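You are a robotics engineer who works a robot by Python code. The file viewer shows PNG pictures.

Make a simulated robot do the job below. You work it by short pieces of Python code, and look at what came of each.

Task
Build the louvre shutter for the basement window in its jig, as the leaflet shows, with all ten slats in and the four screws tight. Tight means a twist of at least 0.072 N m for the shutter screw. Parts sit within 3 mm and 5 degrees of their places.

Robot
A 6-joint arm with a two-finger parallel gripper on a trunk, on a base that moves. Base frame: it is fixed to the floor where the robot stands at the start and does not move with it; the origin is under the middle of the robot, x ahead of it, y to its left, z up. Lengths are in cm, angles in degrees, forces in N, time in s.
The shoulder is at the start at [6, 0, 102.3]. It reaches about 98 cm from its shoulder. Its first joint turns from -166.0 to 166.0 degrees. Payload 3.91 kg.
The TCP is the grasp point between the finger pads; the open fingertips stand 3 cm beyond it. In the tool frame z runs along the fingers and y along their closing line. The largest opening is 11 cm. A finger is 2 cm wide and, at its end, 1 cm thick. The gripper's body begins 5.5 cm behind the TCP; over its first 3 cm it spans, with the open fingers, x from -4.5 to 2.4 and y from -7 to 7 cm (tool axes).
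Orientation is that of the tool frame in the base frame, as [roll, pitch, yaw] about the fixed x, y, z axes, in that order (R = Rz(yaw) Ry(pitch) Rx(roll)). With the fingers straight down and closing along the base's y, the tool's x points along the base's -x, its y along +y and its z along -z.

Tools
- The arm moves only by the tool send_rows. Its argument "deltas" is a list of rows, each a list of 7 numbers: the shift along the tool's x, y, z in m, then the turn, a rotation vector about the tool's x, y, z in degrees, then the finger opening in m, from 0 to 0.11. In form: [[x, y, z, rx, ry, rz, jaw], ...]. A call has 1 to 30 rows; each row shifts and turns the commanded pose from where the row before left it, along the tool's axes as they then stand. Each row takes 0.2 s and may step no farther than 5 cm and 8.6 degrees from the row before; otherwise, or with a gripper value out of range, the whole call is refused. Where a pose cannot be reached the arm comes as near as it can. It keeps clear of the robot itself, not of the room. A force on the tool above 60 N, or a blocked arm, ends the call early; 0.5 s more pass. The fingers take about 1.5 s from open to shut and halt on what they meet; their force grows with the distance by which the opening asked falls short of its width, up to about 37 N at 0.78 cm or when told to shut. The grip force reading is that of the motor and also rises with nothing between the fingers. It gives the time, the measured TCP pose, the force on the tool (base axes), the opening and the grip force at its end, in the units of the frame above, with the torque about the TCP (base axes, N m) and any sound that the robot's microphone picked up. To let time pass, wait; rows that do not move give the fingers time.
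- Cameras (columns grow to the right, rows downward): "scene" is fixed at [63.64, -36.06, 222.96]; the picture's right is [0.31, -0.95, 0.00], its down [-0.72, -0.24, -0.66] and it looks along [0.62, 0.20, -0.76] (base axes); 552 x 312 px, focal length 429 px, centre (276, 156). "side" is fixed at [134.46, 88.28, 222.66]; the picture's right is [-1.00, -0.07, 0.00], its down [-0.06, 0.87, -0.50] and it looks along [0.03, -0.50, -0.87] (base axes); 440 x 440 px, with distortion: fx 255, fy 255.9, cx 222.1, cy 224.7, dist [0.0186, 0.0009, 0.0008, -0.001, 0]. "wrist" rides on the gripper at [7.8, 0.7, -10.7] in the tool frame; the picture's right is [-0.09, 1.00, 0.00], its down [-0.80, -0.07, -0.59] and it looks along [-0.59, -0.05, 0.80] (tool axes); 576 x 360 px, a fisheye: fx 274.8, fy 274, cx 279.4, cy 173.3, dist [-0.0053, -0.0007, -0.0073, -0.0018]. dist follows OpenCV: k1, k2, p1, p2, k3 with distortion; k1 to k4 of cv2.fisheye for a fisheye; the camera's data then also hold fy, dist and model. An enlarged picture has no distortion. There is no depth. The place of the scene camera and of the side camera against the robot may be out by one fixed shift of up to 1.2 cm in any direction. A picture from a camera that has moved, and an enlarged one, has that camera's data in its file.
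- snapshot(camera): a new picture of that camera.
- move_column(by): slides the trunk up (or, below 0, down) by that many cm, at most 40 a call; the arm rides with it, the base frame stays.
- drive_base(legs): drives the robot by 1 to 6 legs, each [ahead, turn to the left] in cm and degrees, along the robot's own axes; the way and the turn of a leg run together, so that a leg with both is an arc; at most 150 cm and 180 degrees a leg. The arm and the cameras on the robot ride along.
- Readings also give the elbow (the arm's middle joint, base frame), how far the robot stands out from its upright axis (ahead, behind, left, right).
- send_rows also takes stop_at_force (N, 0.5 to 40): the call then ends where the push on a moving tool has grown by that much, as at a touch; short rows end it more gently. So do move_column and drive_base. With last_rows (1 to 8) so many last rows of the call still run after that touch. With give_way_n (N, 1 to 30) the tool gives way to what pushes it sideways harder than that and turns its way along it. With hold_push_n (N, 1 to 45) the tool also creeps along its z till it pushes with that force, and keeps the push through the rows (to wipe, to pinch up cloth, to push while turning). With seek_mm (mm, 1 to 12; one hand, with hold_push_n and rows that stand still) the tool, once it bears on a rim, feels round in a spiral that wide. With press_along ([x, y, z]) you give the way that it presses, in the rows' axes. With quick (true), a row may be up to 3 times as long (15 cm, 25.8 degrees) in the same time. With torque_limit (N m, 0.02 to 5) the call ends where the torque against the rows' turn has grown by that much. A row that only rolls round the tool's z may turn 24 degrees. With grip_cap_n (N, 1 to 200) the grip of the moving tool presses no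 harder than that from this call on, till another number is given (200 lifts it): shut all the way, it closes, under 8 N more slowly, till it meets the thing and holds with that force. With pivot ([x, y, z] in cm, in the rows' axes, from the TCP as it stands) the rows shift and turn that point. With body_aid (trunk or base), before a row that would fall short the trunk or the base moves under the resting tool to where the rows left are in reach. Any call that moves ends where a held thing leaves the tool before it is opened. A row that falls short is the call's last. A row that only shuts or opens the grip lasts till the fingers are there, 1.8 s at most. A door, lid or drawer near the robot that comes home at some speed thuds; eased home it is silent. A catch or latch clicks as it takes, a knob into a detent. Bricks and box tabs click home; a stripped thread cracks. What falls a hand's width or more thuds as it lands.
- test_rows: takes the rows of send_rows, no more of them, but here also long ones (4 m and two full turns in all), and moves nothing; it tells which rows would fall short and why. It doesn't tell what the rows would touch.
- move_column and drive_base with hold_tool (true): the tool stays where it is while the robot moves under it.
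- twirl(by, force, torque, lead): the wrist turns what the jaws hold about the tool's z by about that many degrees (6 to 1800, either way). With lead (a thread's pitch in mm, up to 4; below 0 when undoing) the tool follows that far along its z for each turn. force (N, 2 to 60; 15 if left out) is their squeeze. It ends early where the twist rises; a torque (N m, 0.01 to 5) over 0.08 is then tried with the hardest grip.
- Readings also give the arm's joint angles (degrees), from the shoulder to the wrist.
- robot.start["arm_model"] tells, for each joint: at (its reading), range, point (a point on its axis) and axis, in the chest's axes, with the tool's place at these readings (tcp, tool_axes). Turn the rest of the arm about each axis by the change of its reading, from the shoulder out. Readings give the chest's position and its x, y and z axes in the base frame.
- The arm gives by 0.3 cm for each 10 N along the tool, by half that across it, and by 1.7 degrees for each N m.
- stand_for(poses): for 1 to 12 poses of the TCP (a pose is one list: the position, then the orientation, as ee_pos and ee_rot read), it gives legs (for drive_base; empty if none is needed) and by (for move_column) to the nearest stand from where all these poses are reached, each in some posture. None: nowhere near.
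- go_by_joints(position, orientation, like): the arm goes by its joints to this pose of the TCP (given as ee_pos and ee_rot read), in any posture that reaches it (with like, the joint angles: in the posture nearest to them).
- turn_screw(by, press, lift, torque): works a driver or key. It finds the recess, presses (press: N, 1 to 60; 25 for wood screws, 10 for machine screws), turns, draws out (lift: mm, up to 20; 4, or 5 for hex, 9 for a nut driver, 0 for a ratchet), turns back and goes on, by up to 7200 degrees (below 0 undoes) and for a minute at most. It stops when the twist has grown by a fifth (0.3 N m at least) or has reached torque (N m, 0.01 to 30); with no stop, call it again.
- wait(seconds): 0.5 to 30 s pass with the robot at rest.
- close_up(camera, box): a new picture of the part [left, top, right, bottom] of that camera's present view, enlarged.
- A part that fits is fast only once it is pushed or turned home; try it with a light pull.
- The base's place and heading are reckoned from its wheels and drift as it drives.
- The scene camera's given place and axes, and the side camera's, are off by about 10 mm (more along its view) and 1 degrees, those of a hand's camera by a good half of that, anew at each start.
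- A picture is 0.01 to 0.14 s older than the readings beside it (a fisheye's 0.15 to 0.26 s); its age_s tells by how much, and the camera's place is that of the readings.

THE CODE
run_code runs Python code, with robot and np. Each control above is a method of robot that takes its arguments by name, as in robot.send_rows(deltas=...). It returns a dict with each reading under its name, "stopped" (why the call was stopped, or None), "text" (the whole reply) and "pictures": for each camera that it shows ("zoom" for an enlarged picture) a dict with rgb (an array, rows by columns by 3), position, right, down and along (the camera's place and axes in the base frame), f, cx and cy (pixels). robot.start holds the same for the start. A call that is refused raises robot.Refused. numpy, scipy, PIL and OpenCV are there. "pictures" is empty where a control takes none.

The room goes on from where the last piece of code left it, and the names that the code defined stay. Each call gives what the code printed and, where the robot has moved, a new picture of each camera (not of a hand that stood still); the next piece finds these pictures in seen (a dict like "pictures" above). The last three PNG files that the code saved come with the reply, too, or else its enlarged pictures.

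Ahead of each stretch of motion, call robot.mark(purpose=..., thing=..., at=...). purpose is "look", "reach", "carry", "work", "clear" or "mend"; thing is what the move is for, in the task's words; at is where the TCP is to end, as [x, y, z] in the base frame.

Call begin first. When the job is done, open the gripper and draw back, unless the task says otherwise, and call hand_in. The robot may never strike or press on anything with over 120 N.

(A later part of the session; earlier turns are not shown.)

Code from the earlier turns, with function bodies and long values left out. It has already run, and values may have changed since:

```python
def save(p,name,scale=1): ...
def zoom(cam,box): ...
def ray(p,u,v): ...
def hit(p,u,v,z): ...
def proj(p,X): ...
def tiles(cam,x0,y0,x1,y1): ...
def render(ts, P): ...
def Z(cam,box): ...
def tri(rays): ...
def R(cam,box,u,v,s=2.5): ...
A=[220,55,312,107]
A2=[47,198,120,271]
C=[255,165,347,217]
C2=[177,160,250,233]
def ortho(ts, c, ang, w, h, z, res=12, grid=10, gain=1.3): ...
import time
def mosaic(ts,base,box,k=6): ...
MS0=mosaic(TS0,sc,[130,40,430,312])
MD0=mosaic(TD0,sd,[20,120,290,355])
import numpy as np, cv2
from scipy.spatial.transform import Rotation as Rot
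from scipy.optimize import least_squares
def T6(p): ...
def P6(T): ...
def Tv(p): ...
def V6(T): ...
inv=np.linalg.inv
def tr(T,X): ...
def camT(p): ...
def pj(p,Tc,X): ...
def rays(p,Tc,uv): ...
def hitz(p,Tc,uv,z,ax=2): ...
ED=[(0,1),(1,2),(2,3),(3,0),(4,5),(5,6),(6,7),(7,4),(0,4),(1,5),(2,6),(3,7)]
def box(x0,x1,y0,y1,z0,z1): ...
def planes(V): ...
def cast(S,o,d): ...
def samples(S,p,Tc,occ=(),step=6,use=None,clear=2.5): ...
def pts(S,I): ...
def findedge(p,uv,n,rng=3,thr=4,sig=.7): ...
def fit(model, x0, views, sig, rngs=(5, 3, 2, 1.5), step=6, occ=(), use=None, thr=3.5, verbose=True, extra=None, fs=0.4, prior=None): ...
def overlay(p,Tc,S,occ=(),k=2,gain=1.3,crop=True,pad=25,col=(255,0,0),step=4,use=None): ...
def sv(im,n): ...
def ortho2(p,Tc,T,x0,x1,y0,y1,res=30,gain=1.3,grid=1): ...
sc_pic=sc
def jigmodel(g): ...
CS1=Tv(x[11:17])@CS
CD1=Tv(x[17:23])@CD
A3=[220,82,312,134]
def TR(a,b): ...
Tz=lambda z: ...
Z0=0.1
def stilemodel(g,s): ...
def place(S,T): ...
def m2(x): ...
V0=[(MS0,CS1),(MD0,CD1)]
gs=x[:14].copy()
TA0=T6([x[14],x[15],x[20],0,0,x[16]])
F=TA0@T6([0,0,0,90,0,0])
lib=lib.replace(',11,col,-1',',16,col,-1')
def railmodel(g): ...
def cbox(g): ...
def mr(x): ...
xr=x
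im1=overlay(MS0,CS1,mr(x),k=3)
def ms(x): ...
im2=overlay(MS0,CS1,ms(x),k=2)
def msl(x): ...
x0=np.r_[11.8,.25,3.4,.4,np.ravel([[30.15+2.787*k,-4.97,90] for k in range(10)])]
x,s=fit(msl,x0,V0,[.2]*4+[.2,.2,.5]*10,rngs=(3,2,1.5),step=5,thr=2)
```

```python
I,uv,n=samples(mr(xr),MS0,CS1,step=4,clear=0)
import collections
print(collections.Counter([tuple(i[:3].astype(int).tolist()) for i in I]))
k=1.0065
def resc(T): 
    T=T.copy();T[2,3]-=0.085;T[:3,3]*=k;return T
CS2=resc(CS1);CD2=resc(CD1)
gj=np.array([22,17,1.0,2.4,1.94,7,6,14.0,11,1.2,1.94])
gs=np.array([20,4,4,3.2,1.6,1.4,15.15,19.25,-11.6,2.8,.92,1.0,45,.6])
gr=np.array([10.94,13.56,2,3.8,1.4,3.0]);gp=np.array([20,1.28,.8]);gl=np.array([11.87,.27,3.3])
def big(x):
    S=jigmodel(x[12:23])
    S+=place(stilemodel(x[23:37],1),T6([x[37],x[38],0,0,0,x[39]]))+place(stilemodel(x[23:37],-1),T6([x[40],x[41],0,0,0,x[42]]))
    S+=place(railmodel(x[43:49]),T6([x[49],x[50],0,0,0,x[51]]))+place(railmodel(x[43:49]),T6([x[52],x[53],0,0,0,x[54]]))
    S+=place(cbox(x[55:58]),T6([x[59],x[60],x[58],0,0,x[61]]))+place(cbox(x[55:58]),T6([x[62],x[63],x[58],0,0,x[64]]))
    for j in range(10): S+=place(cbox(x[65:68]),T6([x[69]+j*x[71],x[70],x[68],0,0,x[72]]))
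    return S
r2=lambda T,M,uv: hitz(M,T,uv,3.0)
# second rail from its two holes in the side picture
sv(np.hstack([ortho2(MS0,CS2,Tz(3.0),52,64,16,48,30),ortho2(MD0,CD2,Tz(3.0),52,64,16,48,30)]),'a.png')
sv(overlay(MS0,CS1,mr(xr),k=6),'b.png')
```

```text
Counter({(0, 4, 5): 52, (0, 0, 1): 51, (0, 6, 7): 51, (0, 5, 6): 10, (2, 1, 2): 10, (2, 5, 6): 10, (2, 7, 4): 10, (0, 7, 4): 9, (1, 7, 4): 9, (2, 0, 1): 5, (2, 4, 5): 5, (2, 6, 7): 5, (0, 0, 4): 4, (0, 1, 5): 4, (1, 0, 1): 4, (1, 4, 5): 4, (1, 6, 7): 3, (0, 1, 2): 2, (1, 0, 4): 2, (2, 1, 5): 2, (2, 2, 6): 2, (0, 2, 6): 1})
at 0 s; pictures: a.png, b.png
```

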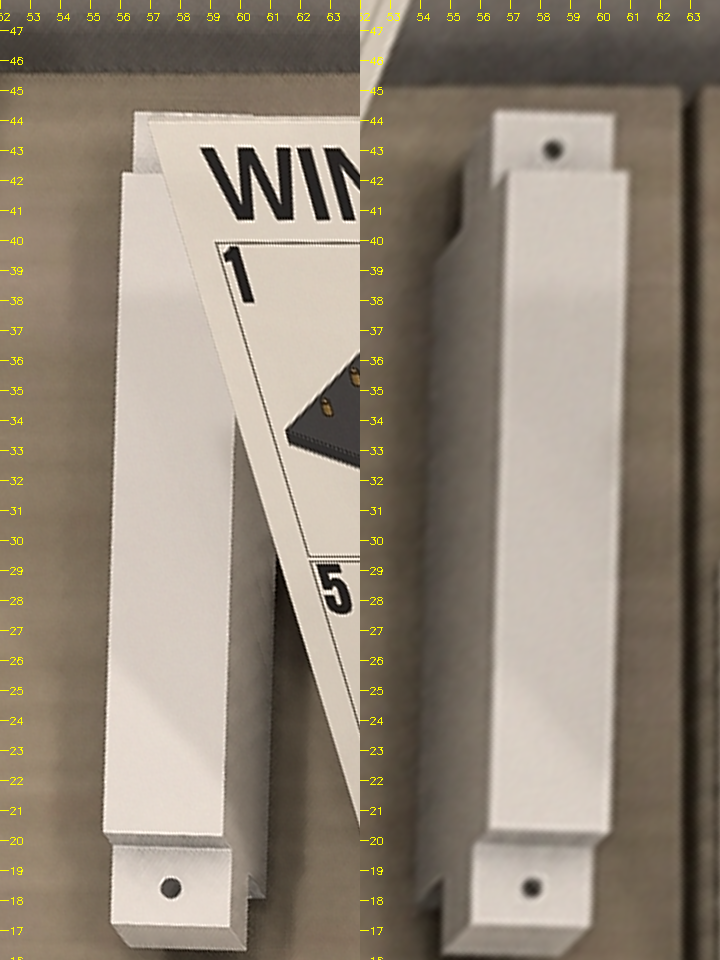

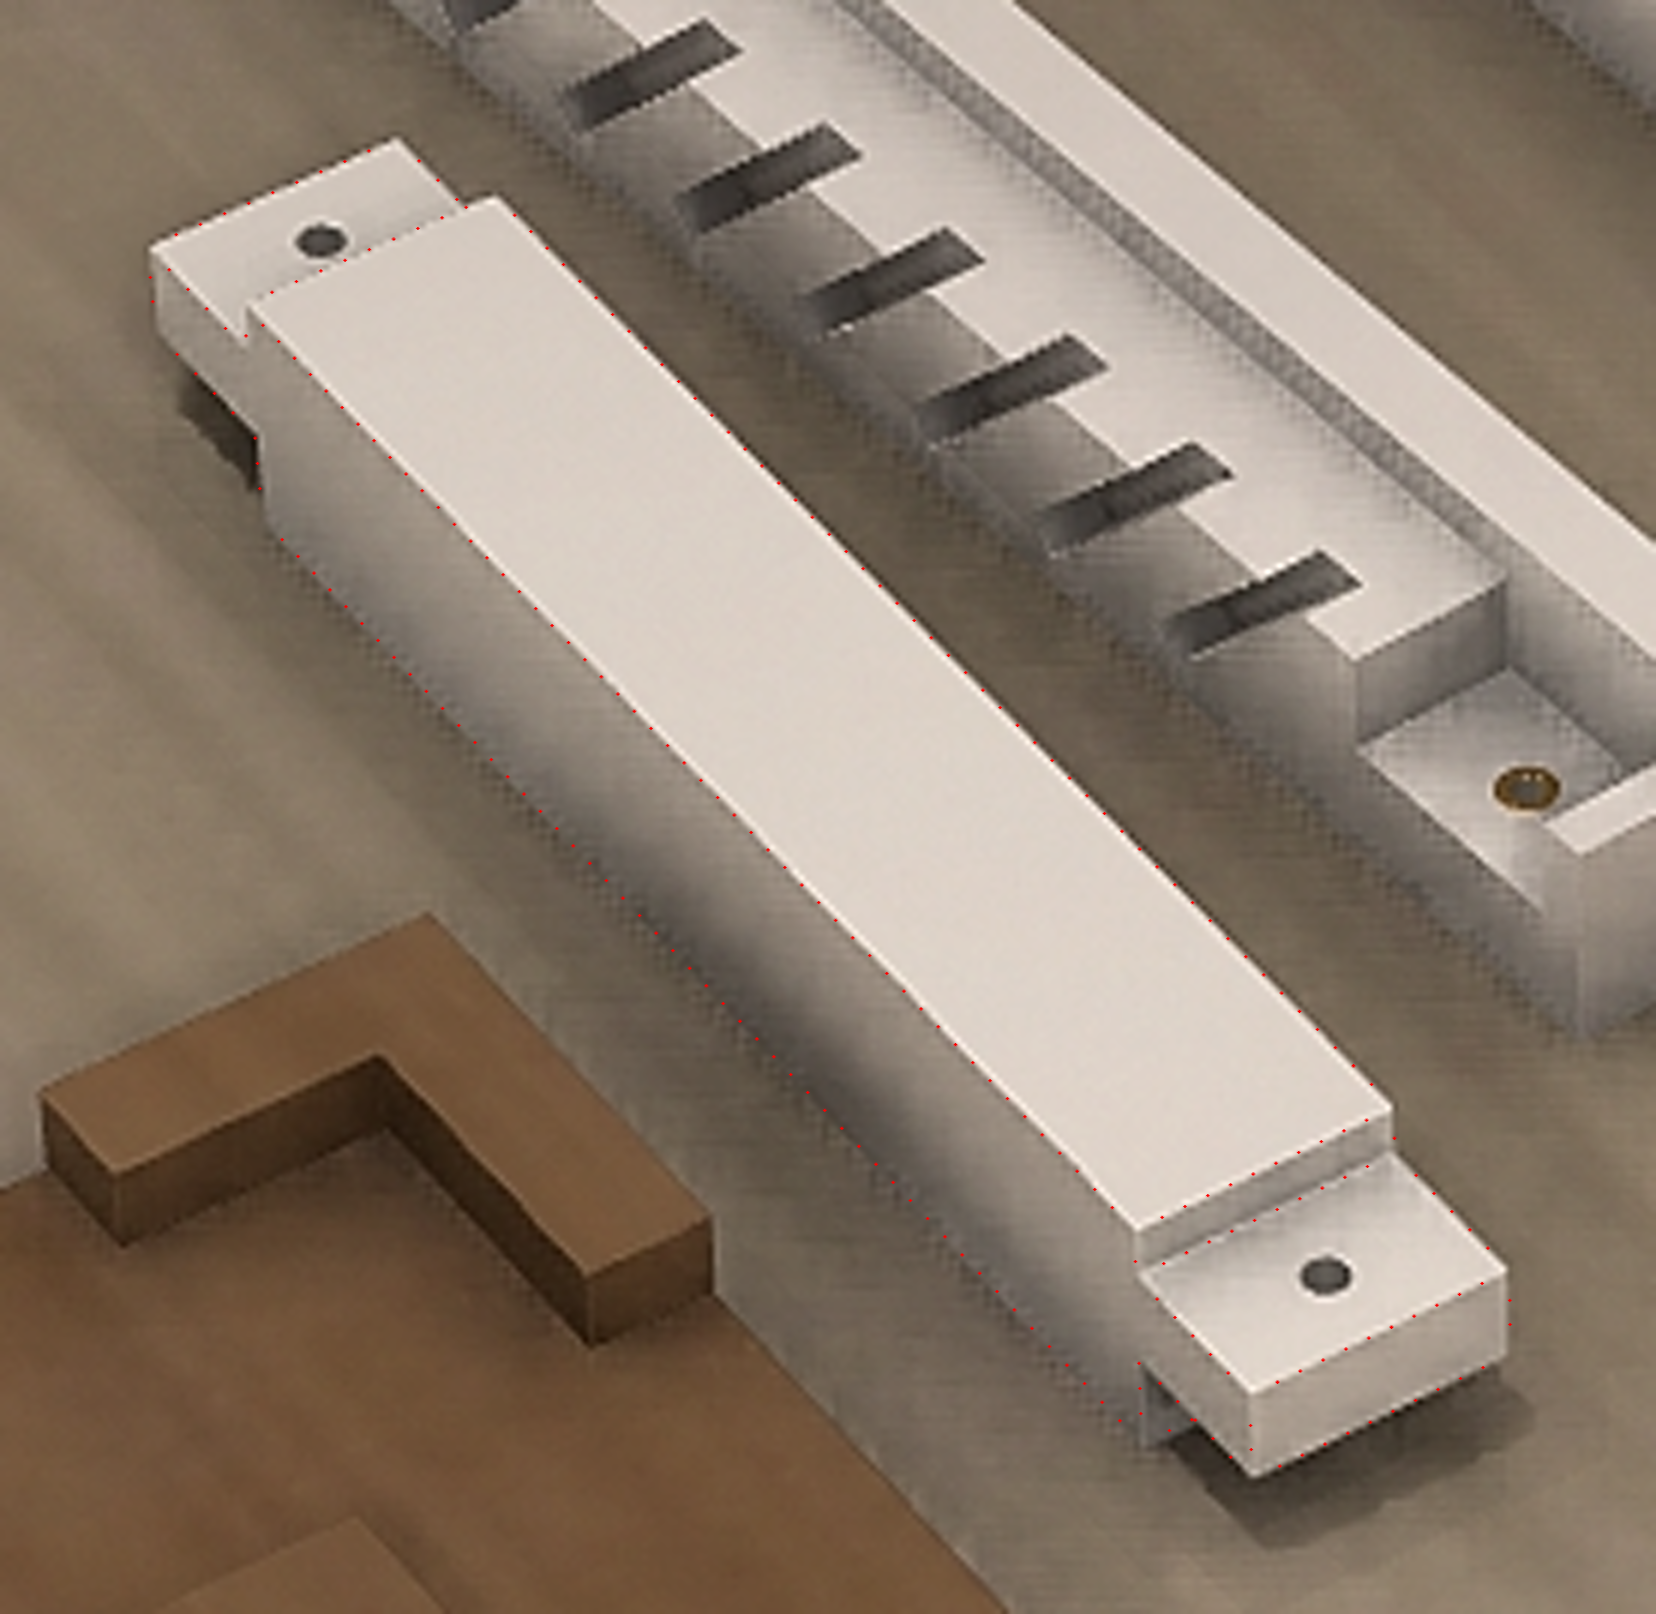

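```python
x0=np.r_[np.zeros(12),gj,gs,-33.352*k,28.049*k,3.863,-29.347*k,44.836*k,1.40,gr,-21.264*k,22.369*k,.237,58.05,30.75,88.35,gp,.85,-51.661*k,2.959*k,90,-46.844*k,3.067*k,92.07,gl,.42,30.235*k,-5.0*k,2.8,90.02]
sig=np.r_[[.5]*12,[.1,.1,.1,.1,.1,.1,.1,0,0,0,.1],[.1,.1,0,.1,.1,.1,.1,.1,.1,.1,.1,.1,1,0],[.2]*6,[.1,.1,.1,.1,.1,.1],[.2]*6,[.1]*4,[.2]*6,[.1]*4,.2,.2,0,.2]
t0=time.time()
x,s=fit(big,x0,[(MS0,lambda x:Tv(x[:6])@CS2),(MD0,lambda x:Tv(x[6:12])@CD2)],sig,rngs=(3,2,1.5),step=8,thr=2.5)
print(time.time()-t0)
for n,a,b in[('cam',0,12),('jig',12,23),('stile',23,37),('stileposes',37,43),('rail',43,49),('railposes',49,55),('strip',55,59),('stripposes',59,65),('slat',65,73)]: print(n,x[a:b])
XB=x.copy();CS=Tv(x[:6])@CS2;CD=Tv(x[6:12])@CD2;CS1=CS;CD1=CD
print(P6(CS),P6(CD))
sv(ortho2(MD0,CD,Tz(0),40,130,0,70,14,grid=5),'a.png')
save(Z('scene',[380,170,564-12,312]),'b.png',2)
save(Z('side',[190,20,350,180]),'c.png',2.5)
```

```text
(samples, inliers, med): [(2984, 2472, 0.08), (1777, 1614, 0.1)]
2.0246007442474365
cam [ 0.024 -0.012  0.099  0.011 -0.064 -0.015 -0.024 -0.001  0.073  0.075  0.036  0.017]
jig [21.991 17.005  1.084  2.481  1.941  6.981  5.978 14.    11.     1.2    1.93 ]
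stile [ 20.012   4.028   4.      3.229   1.626   1.425  15.164  19.247 -11.598   2.801   0.914   0.998  44.404   0.6  ]
stileposes [-33.603  28.278   3.879 -29.57   45.197   1.418]
rail [10.945 13.558  1.996  3.883  1.54   3.063]
railposes [-21.421  22.538   0.231  58.061  30.723  88.293]
strip [20.006  1.271  0.74   0.898]
stripposes [-52.037   3.025  90.014 -47.189   3.13   92.079]
slat [11.871  0.269  3.262  0.507 30.405 -5.027  2.8   90.012]
[ 110.562  -54.681  141.316 -139.273    0.029   55.576] [ -32.137  -73.197  139.911 -150.144    0.103  -48.866]
at 0 s; pictures: a.png, b.png, c.png
```

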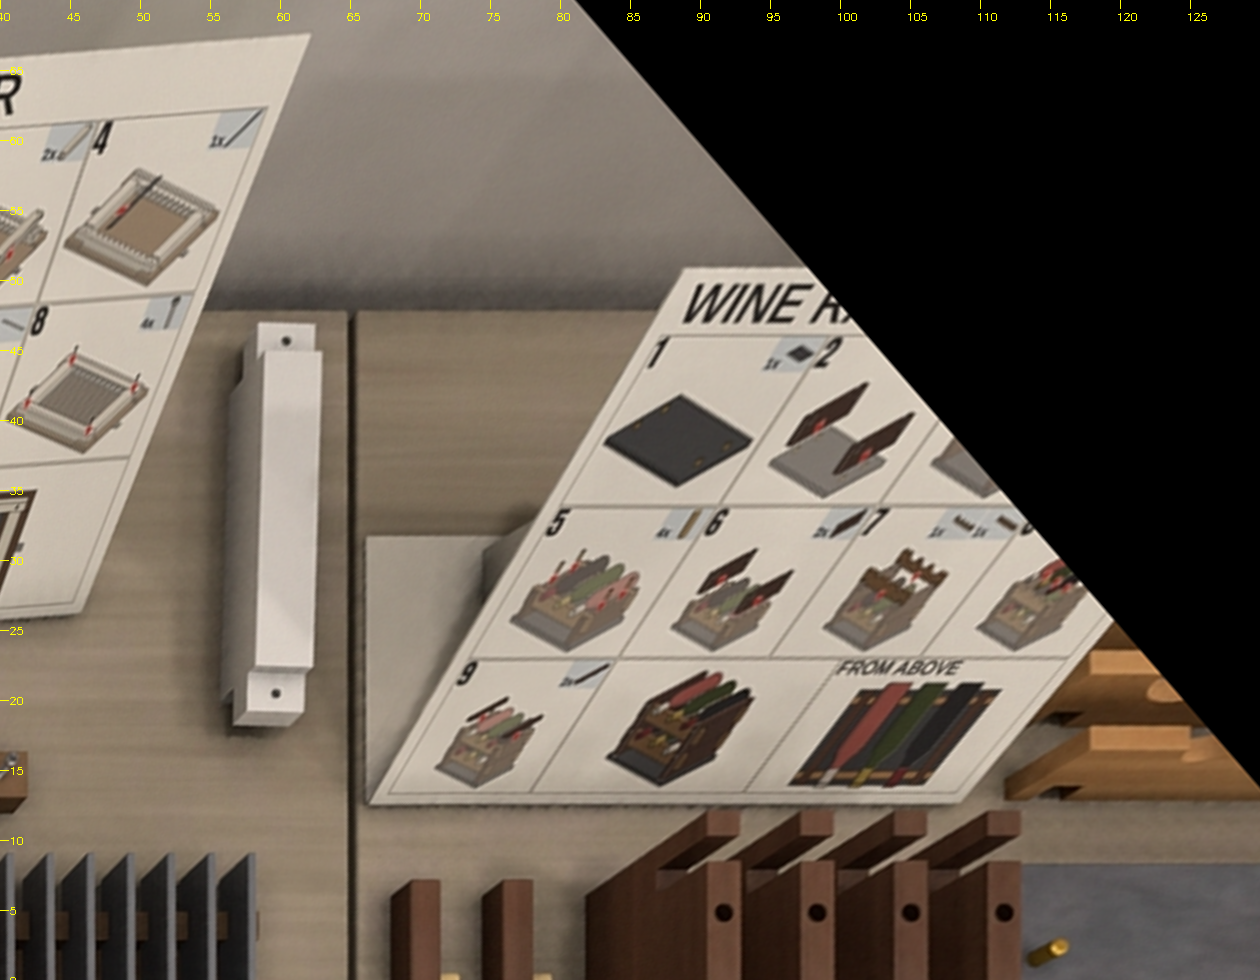

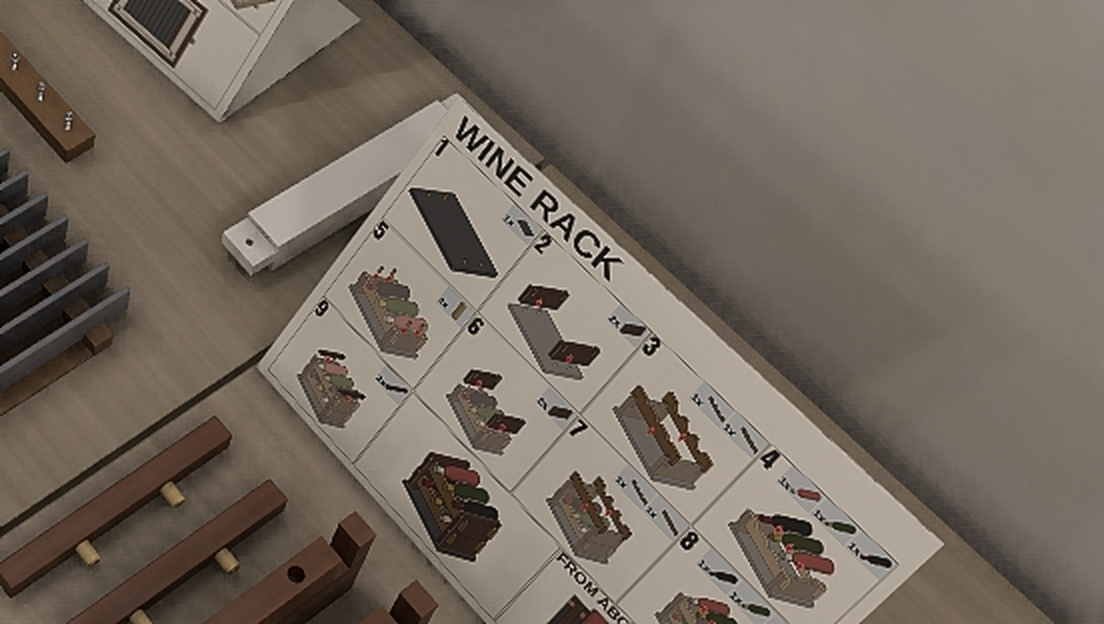

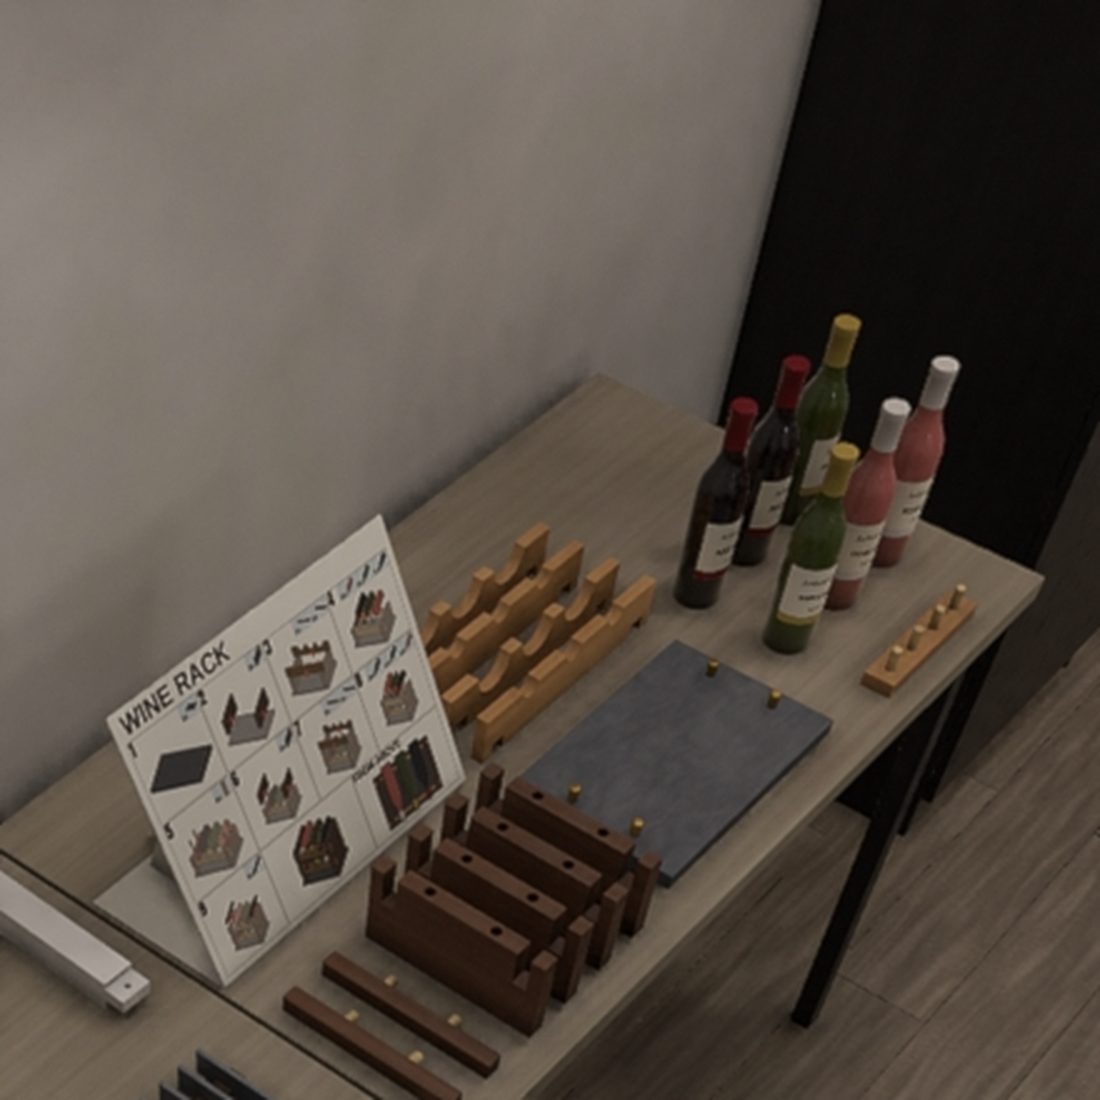

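```python
def TR2(us,ud): 
    X,e=tri([(CS[:3,3],rays(sc_pic,CS,np.array(us,float))),(CD[:3,3],rays(ud[0],CD,np.array(ud[1:],float)))]);return X.round(1),round(e[0],2)
pz=Z('side',[118,135,191,208])
print('leaflet TL',TR2([130+656/3.6,40+141/3.6],[Z('side',[112,128,196,212]),26,237]))
print('leaflet TR',TR2([130+931/3.6,40+345/3.6],[Z('side',[112,128,196,212]),289,29]))
print('wine TL',TR2([380+ (458/2-276)/(552/Z('scene',[380,170,552,312])['f']*0+1)*0+0,0],[Z('side',[190,20,350,180]),106/2.5,717/2.5]) if 0 else '')
X,e=tri([(CS[:3,3],rays(Z('scene',[380,170,552,312]),CS,np.array([458/2,94/2]))),(CD[:3,3],rays(Z('side',[190,20,350,180]),CD,np.array([106/2.5,717/2.5])))]);print('wine TL',X,e)
print('leaflet bottom',hitz(MS0,CS,np.array([[554/.6,353/.6],[794/.6,567/.6],[910/.6,485/.6]]),0))
print('table corners',hitz(MS0,CS,np.array([[20/.6,187/.6],[428/.6,23/.6],[558/.6,940/.6]]),0))
zf=-83.5
print('left baseboard at floor',hitz(MS0,CS,np.array([[0/.6,595/.6],[130/.6,532/.6],[222/.6,487/.6]]),zf))
print('leg foot',hitz(MS0,CS,np.array([[166/.6,545/.6],[182/.6,538/.6]]),zf))
p1=Z('scene',[205,5,297,57]);save(p1,'a.png',2)
p2=Z('side',[0,230,73,303]);save(p2,'b.png',2)
save(Z('side',[0,140,260,400]),'c.png',2)
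```

```text
leaflet TL (array([ 2.6, 37.7, 26.6]), np.float64(0.16))
leaflet TR (array([44.4, 40.8, 26.5]), np.float64(0.08))
wine TL 
wine TL [65.909 27.288 26.823] [np.float64(0.010668795005088378), np.float64(0.010668795005091486)]
leaflet bottom [[ 3.358 23.017  0.   ]
 [45.234 26.296  0.   ]
 [44.026 45.099  0.   ]]
table corners [[-64.344 -19.94    0.   ]
 [-64.967  47.187   0.   ]
 [ 65.085 -19.926   0.   ]]
left baseboard at floor [[-67.402 -44.355 -83.5  ]
 [-67.107 -19.749 -83.5  ]
 [-66.973  -1.286 -83.5  ]]
leg foot [[-60.789 -15.655 -83.5  ]
 [-60.573 -12.594 -83.5  ]]
at 0 s; pictures: a.png, b.png, c.png
```

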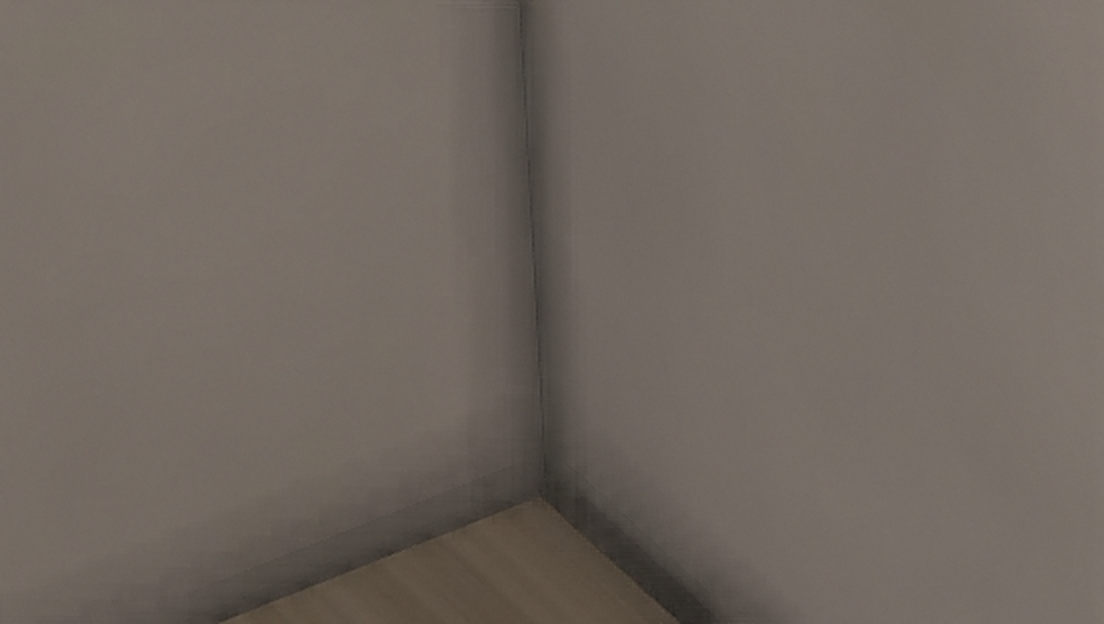

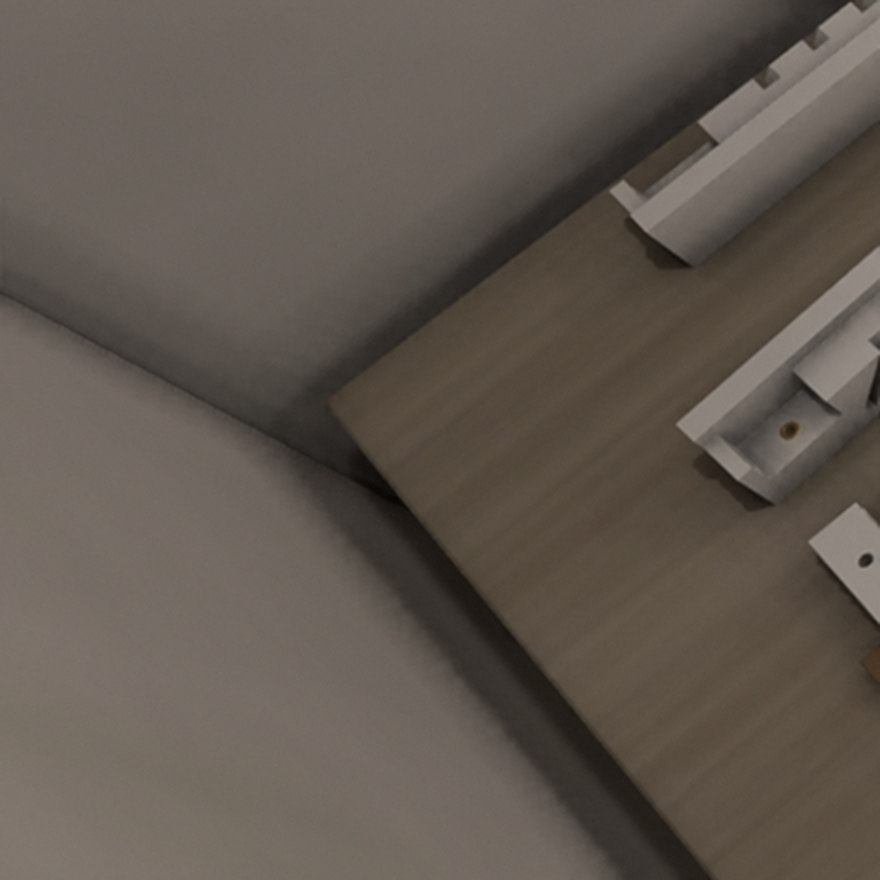

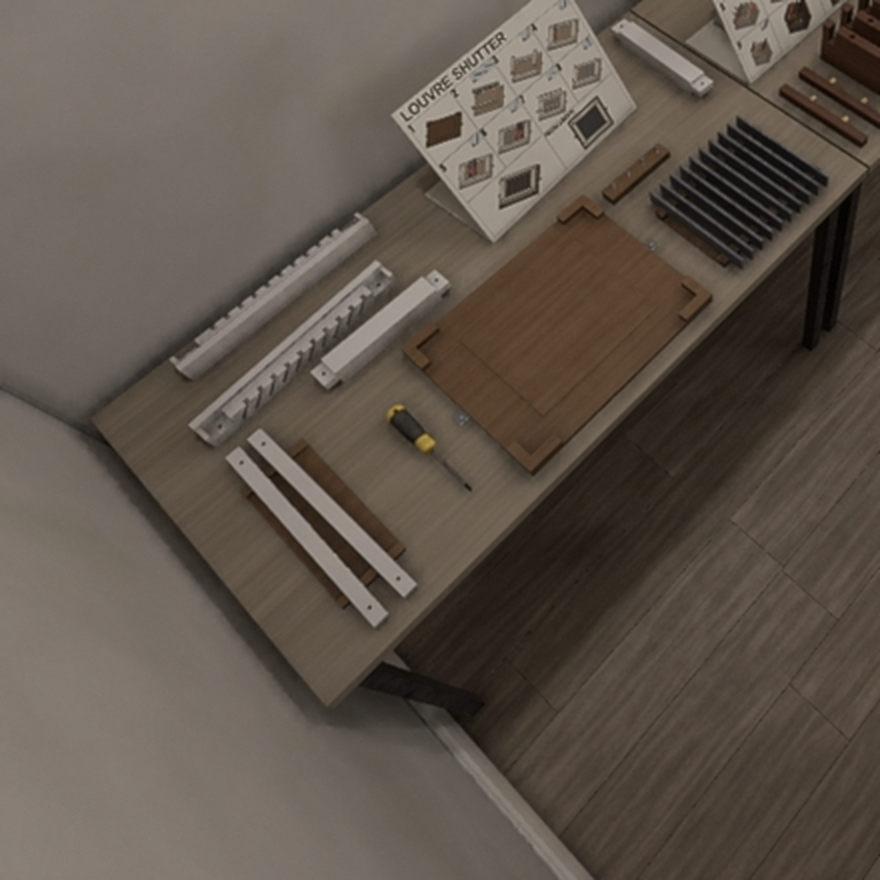

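```python
def pl(p,T,a,b):
    n=np.cross(rays(p,T,np.array(a)/2),rays(p,T,np.array(b)/2));n/=np.linalg.norm(n);return n,n@T[:3,3]
n1,d1=pl(p1,CS,(520,20),(544,450));n2,d2=pl(p2,CD,(0,291),(390,499))
for z in(0,20): print(np.linalg.solve(np.array([n1[:2],n2[:2]]),[d1-n1[2]*z,d2-n2[2]*z]))
AM=robot.start['arm_model']
JI=[0,1,3,4,5,6]
AX=np.array(AM['axis']);PT=np.array(AM['point']);Q0=np.array(AM['at']);RG=np.array(AM['range'])
T0=np.eye(4);T0[:3,:3]=np.array(AM['tool_axes']).T;T0[:3,3]=AM['tcp']
def fk(q,links=False):
    T=np.eye(4);P=[]
    for j in JI:
        P.append(tr(T,PT[j]))
        Rm=Rot.from_rotvec(AX[j]/np.linalg.norm(AX[j])*np.radians(q[j]-Q0[j])).as_matrix();M=np.eye(4);M[:3,:3]=Rm;M[:3,3]=PT[j]-Rm@PT[j];T=T@M
    return (T@T0,np.array(P)) if links else T@T0
def ik(T,q0):
    q=np.array(q0,float)
    def r(y):
        q[JI]=y;E=inv(T)@fk(q);return np.r_[E[:3,3],Rot.from_matrix(E[:3,:3]).as_rotvec()*30]
    s=least_squares(r,np.clip(q[JI],RG[JI,0]+.01,RG[JI,1]-.01),bounds=(RG[JI,0],RG[JI,1]));q[JI]=s.x;return q.copy(),np.linalg.norm(s.fun)
# J frame in the base frame, from both given camera poses
Ta=camT(MS0)@inv(CS);Tb=camT(MD0)@inv(CD);print(P6(Ta),P6(Tb))
TWJ=T6([*(Ta[:3,3]+Tb[:3,3])/2,0,0,(P6(Ta)[5]+P6(Tb)[5])/2]);print(P6(TWJ),'robot in J',P6(inv(TWJ)))
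def down(x,y,z,yaw,tx=0,ty=0):
    # tool z down; tool x along heading yaw (J frame); tx, ty: further turns about tool x, y
    return T6([x,y,z,0,0,yaw])@T6([0,0,0,180,0,0])@Tv([0,0,0,tx,ty,0])
def reach(st,T,h=102.3):
    C=T6([st[0],st[1],h-TWJ[2,3],0,0,st[2]]);Tc=inv(C)@T
    w=tr(Tc,[0,0,-20.5]);a=-np.degrees(np.arctan2(w[1],w[0]-6));best=None
    for j7 in(-90,0,90):
        q,e=ik(Tc,[a,30,0,80,0,70,j7])
        if best is None or e<best[1]-.01:best=(q,e)
    return best[0].round(0),round(best[1],2),round(np.linalg.norm(w-[6,0,0]),1)
for st in[(-22,-38,90)]:
    for n,T in[('B pick',down(-29.5,43.2,4.2,0)),('B pick',down(-29.5,43.2,4.2,180)),('A pick',down(-33.7,30.3,4.2,0)),('B put',down(0,-13,5.2,0)),('A put',down(0,13,5.2,0)),('r1',down(-21.4,22.5,4,0)),('r1 put',down(-17.2,0,5.2,90)),('r1 put',down(-17.2,0,5.2,-90))]:
        print(n,*reach(st,T))
```

```text
[-68.012  50.039]
[-68.021  50.004]
[ 174.74    18.617   82.066    0.138    0.15  -127.415] [ 172.906   18.488   82.601   -0.124   -0.017 -127.332]
[ 173.823   18.553   82.334    0.       0.    -127.373] robot in J [ 120.256 -126.875  -82.334    0.       0.     127.373]
B pick [ -6.  70.   0.  35.   0.  75. -84.] 0.0 75.7
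B pick [-6. 70.  0. 35.  0. 75. 96.] 0.0 75.7
A pick [-11.  47.   0.  81.   0.  52. -79.] 0.0 63.6
B put [  49.   11.    0.  146.   -0.   22. -139.] 0.0 29.6
A put [  26.   31.    0.  110.    0.   39. -116.] 0.0 50.4
r1 [  1.  37.   0. 101.   0.  42. -91.] 0.0 54.7
r1 put [  9.  14.   0. 141.   0.  25. 171.] 0.0 32.9
r1 put [  9.  14.   0. 141.   0.  25.  -9.] 0.0 32.9
at 0 s; pictures: none, as the robot has not moved
```

```python
def EE(r): return T6(np.r_[r['ee_pos'],r['ee_rot']])
w0=robot.start['pictures']['wrist'];TE=EE(robot.start);HC=inv(TE)@camT(w0);print(P6(HC))
save(w0,'a.png',2.5)
for n,uv in[('rail L low',(62,272)),('rail R low',(509,247)),('rail L top',(84,219)),('rail R top',(484,195)),('white L',(62,276)),('white R',(505,258)),('white R2',(535,318)),('white L2',(42,318))]:
    print(n,[hitz(w0,HC,np.array(uv,float),x,0).round(1).tolist() for x in(2.0,2.4,3)])
for n,uv in[('tipL',(177,126)),('tipL2',(186,152)),('tipR',(384,111)),('tipR2',(380,136))]:
    print(n,hitz(w0,HC,np.array(uv,float),3.0,2).round(2))
ph=Z('side',[367,100,440,173]);Th=inv(TE)@camT(ph)
im=cv2.resize(np.clip(ph['rgb']*1.5,0,255).astype(np.uint8),None,fx=3,fy=3,interpolation=cv2.INTER_CUBIC)
def drawbox(im,p,T,V,k,col):
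    uv=pj(p,T,V)*k
    for a,b in ED: cv2.line(im,tuple(uv[a].astype(int).tolist()),tuple(uv[b].astype(int).tolist()),col,1,cv2.LINE_AA)
for V in[box(-1,1,5.5,6.5,-4,3),box(-1,1,-6.5,-5.5,-4,3)]: drawbox(im,ph,Th,V,3,(255,0,0))
drawbox(im,ph,Th,box(-2.4,2.4,-6,6,-11,-5.5),3,(0,255,0))
sv(im,'b.png')
```

```text
[  7.759   0.832 -10.759 -36.448  -0.093  95.229]
rail L low [[2.0, -6.8, -7.5], [2.4, -6.3, -7.7], [3.0, -5.5, -8.1]]
rail R low [[2.0, 7.0, -7.4], [2.4, 6.6, -7.6], [3.0, 6.0, -8.0]]
rail L top [[2.0, -7.2, -5.0], [2.4, -6.6, -5.4], [3.0, -5.8, -6.0]]
rail R top [[2.0, 7.4, -5.1], [2.4, 7.0, -5.5], [3.0, 6.3, -6.1]]
white L [[2.0, -6.7, -7.6], [2.4, -6.2, -7.9], [3.0, -5.4, -8.2]]
white R [[2.0, 6.7, -7.7], [2.4, 6.3, -7.9], [3.0, 5.6, -8.2]]
white R2 [[2.0, 6.8, -9.9], [2.4, 6.3, -9.9], [3.0, 5.7, -10.0]]
white L2 [[2.0, -6.8, -9.3], [2.4, -6.3, -9.4], [3.0, -5.5, -9.6]]
tipL [ 1.6  -5.74  3.  ]
tipL2 [-0.22 -5.67  3.  ]
tipR [1.48 6.17 3.  ]
tipR2 [-0.15  6.08  3.  ]
at 0 s; pictures: a.png, b.png
```

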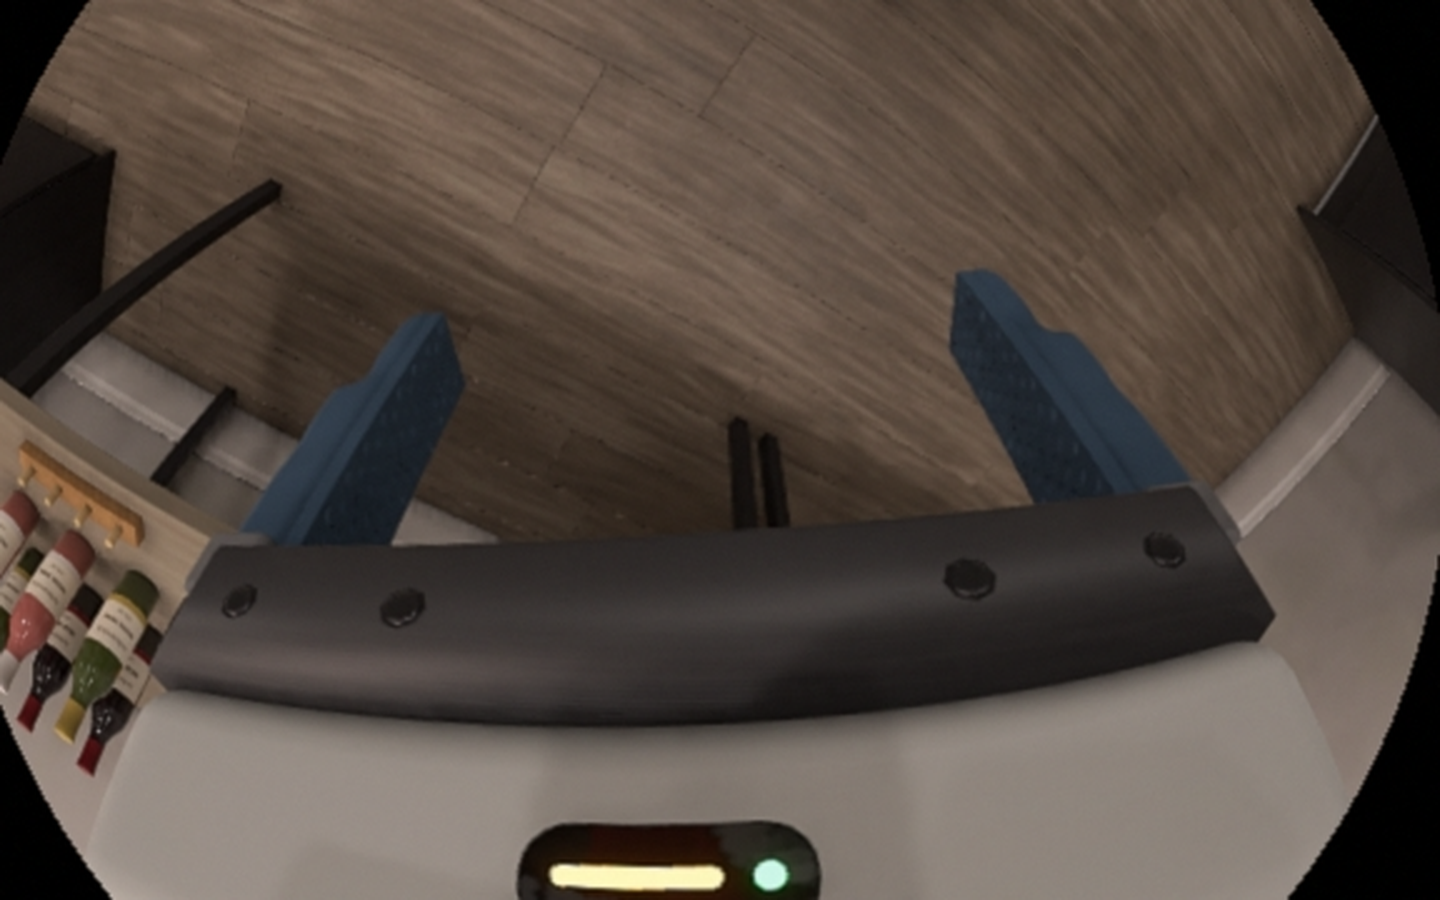

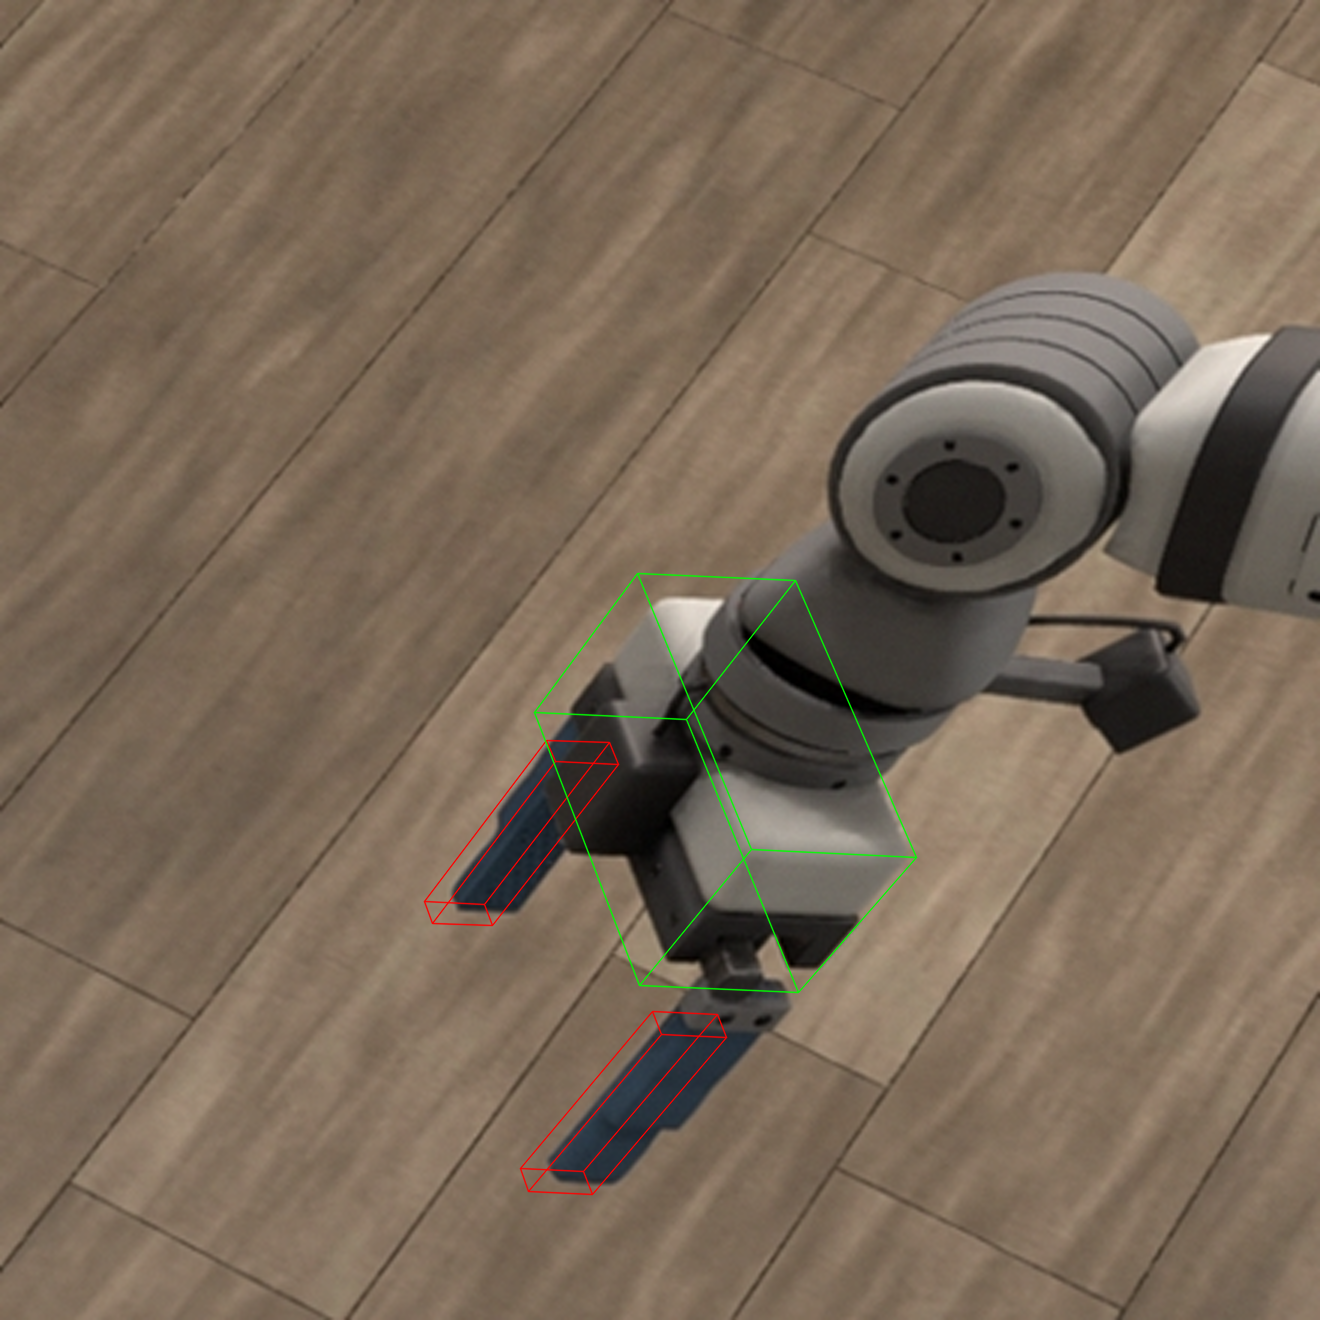

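```python
def simlegs(s,legs):
    x,y,h=s;out=[]
    for a,t in legs:
        for i in range(50):
            h+=t/100;x+=a/50*np.cos(np.radians(h));y+=a/50*np.sin(np.radians(h));h+=t/100;out.append((x,y,h))
    return np.array(out)
s0=P6(inv(TWJ))[[0,1,5]]
def lg(p): 
    th,L=p;return [[40*np.radians(th-s0[2]),th-s0[2]],[L,0],[35*np.radians(th-90),90-th]]
so=least_squares(lambda p:simlegs(s0,lg(p))[-1,:2]-[-27,-52],[160,100]);legs=[[round(float(a),1),round(float(t),1)] for a,t in lg(so.x)];print(legs,simlegs(s0,legs)[::15].round(0).tolist())
def toW(p): return [round(float(v),1) for v in tr(TWJ,p)]
robot.mark(purpose='reach',thing='stile',at=toW([2.3,-13,29.6]))
r=robot.drive_base(legs=legs);print(r['text'])
```

```text
[[26.3, 37.7], [103.4, 0.0], [45.8, -75.0]] [[120.0, -126.0, 128.0], [114.0, -121.0, 139.0], [108.0, -116.0, 151.0], [101.0, -113.0, 162.0], [77.0, -107.0, 165.0], [47.0, -99.0, 165.0], [17.0, -91.0, 165.0], [-6.0, -84.0, 156.0], [-17.0, -76.0, 134.0], [-25.0, -65.0, 111.0]]
t: 12.1
ee_pos: [169.45, 25.77, 111.89]
ee_rot: [180.0, -0.1, 144.9]
contact_force: [0.6, 0.6, -0.6]
wrist_torque: [0.04, 0.0, 0.01]
finger_gap: 10.99
finger_force: 0.1
joint angles: [41.8, 6.0, 0.0, 104.3, 0.0, 69.8, -41.8]
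elbow: [161.32, 60.94, 141.87]
trunk travel left (down, up): [-44.8, 16.2]
robot x, y, heading: [154.62, 72.36, -35.0]
stands out: [44.2, 26.0, 26.3, 36.3]
chest position: [154.52, 72.06, 102.35]
chest axes: [[0.8182, -0.5749, 0.0001], [0.5749, 0.8182, 0.0001], [-0.0001, -0.0001, 1.0]]
cut short: leg 3
at 12 s; pictures: scene, wrist, side
```

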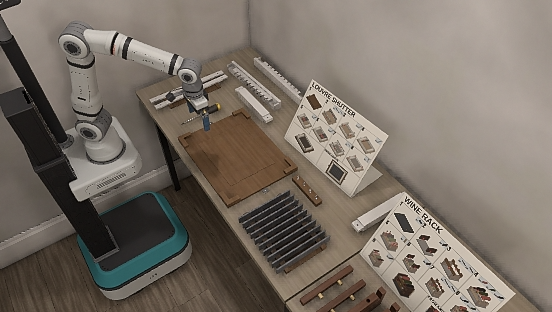

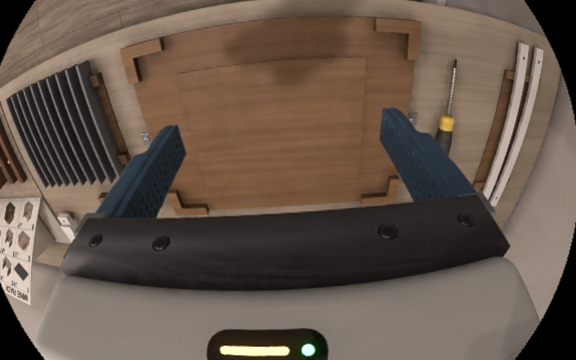

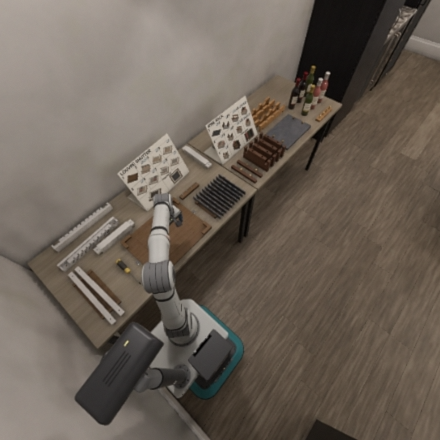

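```python
print(r['stopped'],{k:v for k,v in r.items() if k not in('text','pictures')})
LAST=r
TE=EE(r);w=seen['wrist'];print(P6(inv(TE)@camT(w)))
print('odo in J',P6(inv(TWJ)@T6([r['robot x, y, heading'][0],r['robot x, y, heading'][1],0,0,0,r['robot x, y, heading'][2]])))
zz=zoom('wrist',[100,0,460,225]);print({k:(v if k!='rgb' else v.shape) for k,v in zz.items()});save(zz,'b.png',2)
SJ=jigmodel(XB[12:23]);ALL0=big(XB)
Cw=inv(TWJ)@camT(w)
sv(overlay(w,Cw,ALL0,k=3,crop=False),'a.png')
save(zoom('scene',[0,60,250,312]),'c.png',2.5)
```

```text
None {'stopped': None, 't': 12.1, 'ee_pos': [169.45, 25.77, 111.89], 'ee_rot': [180.0, -0.1, 144.9], 'contact_force': [0.6, 0.6, -0.6], 'wrist_torque': [0.04, 0.0, 0.01], 'finger_gap': 10.99, 'finger_force': 0.1, 'joint angles': [41.8, 6.0, 0.0, 104.3, 0.0, 69.8, -41.8], 'elbow': [161.32, 60.94, 141.87], 'trunk travel left (down, up)': [-44.8, 16.2], 'robot x, y, heading': [154.62, 72.36, -35.0], 'stands out': [44.2, 26.0, 26.3, 36.3], 'chest position': [154.52, 72.06, 102.35], 'chest axes': [[0.8182, -0.5749, 0.0001], [0.5749, 0.8182, 0.0001], [-0.0001, -0.0001, 1.0]], 'cut short': 'leg 3'}
[  7.78    0.73  -10.866 -36.534  -0.055  95.068]
odo in J [-31.104 -47.922 -82.334   0.      0.     92.373]
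{'position': array([163.52,  30.83, 122.77]), 'right': array([ 0.645,  0.764, -0.001]), 'down': array([ 0.615, -0.518,  0.594]), 'along': array([ 0.453, -0.384, -0.804]), 'f': 304.9, 'cx': 286.3, 'cy': 392.6, 'age_s': 0.203, 'rgb': (576, 576, 3)}
at 12 s; pictures: b.png, a.png, c.png
```

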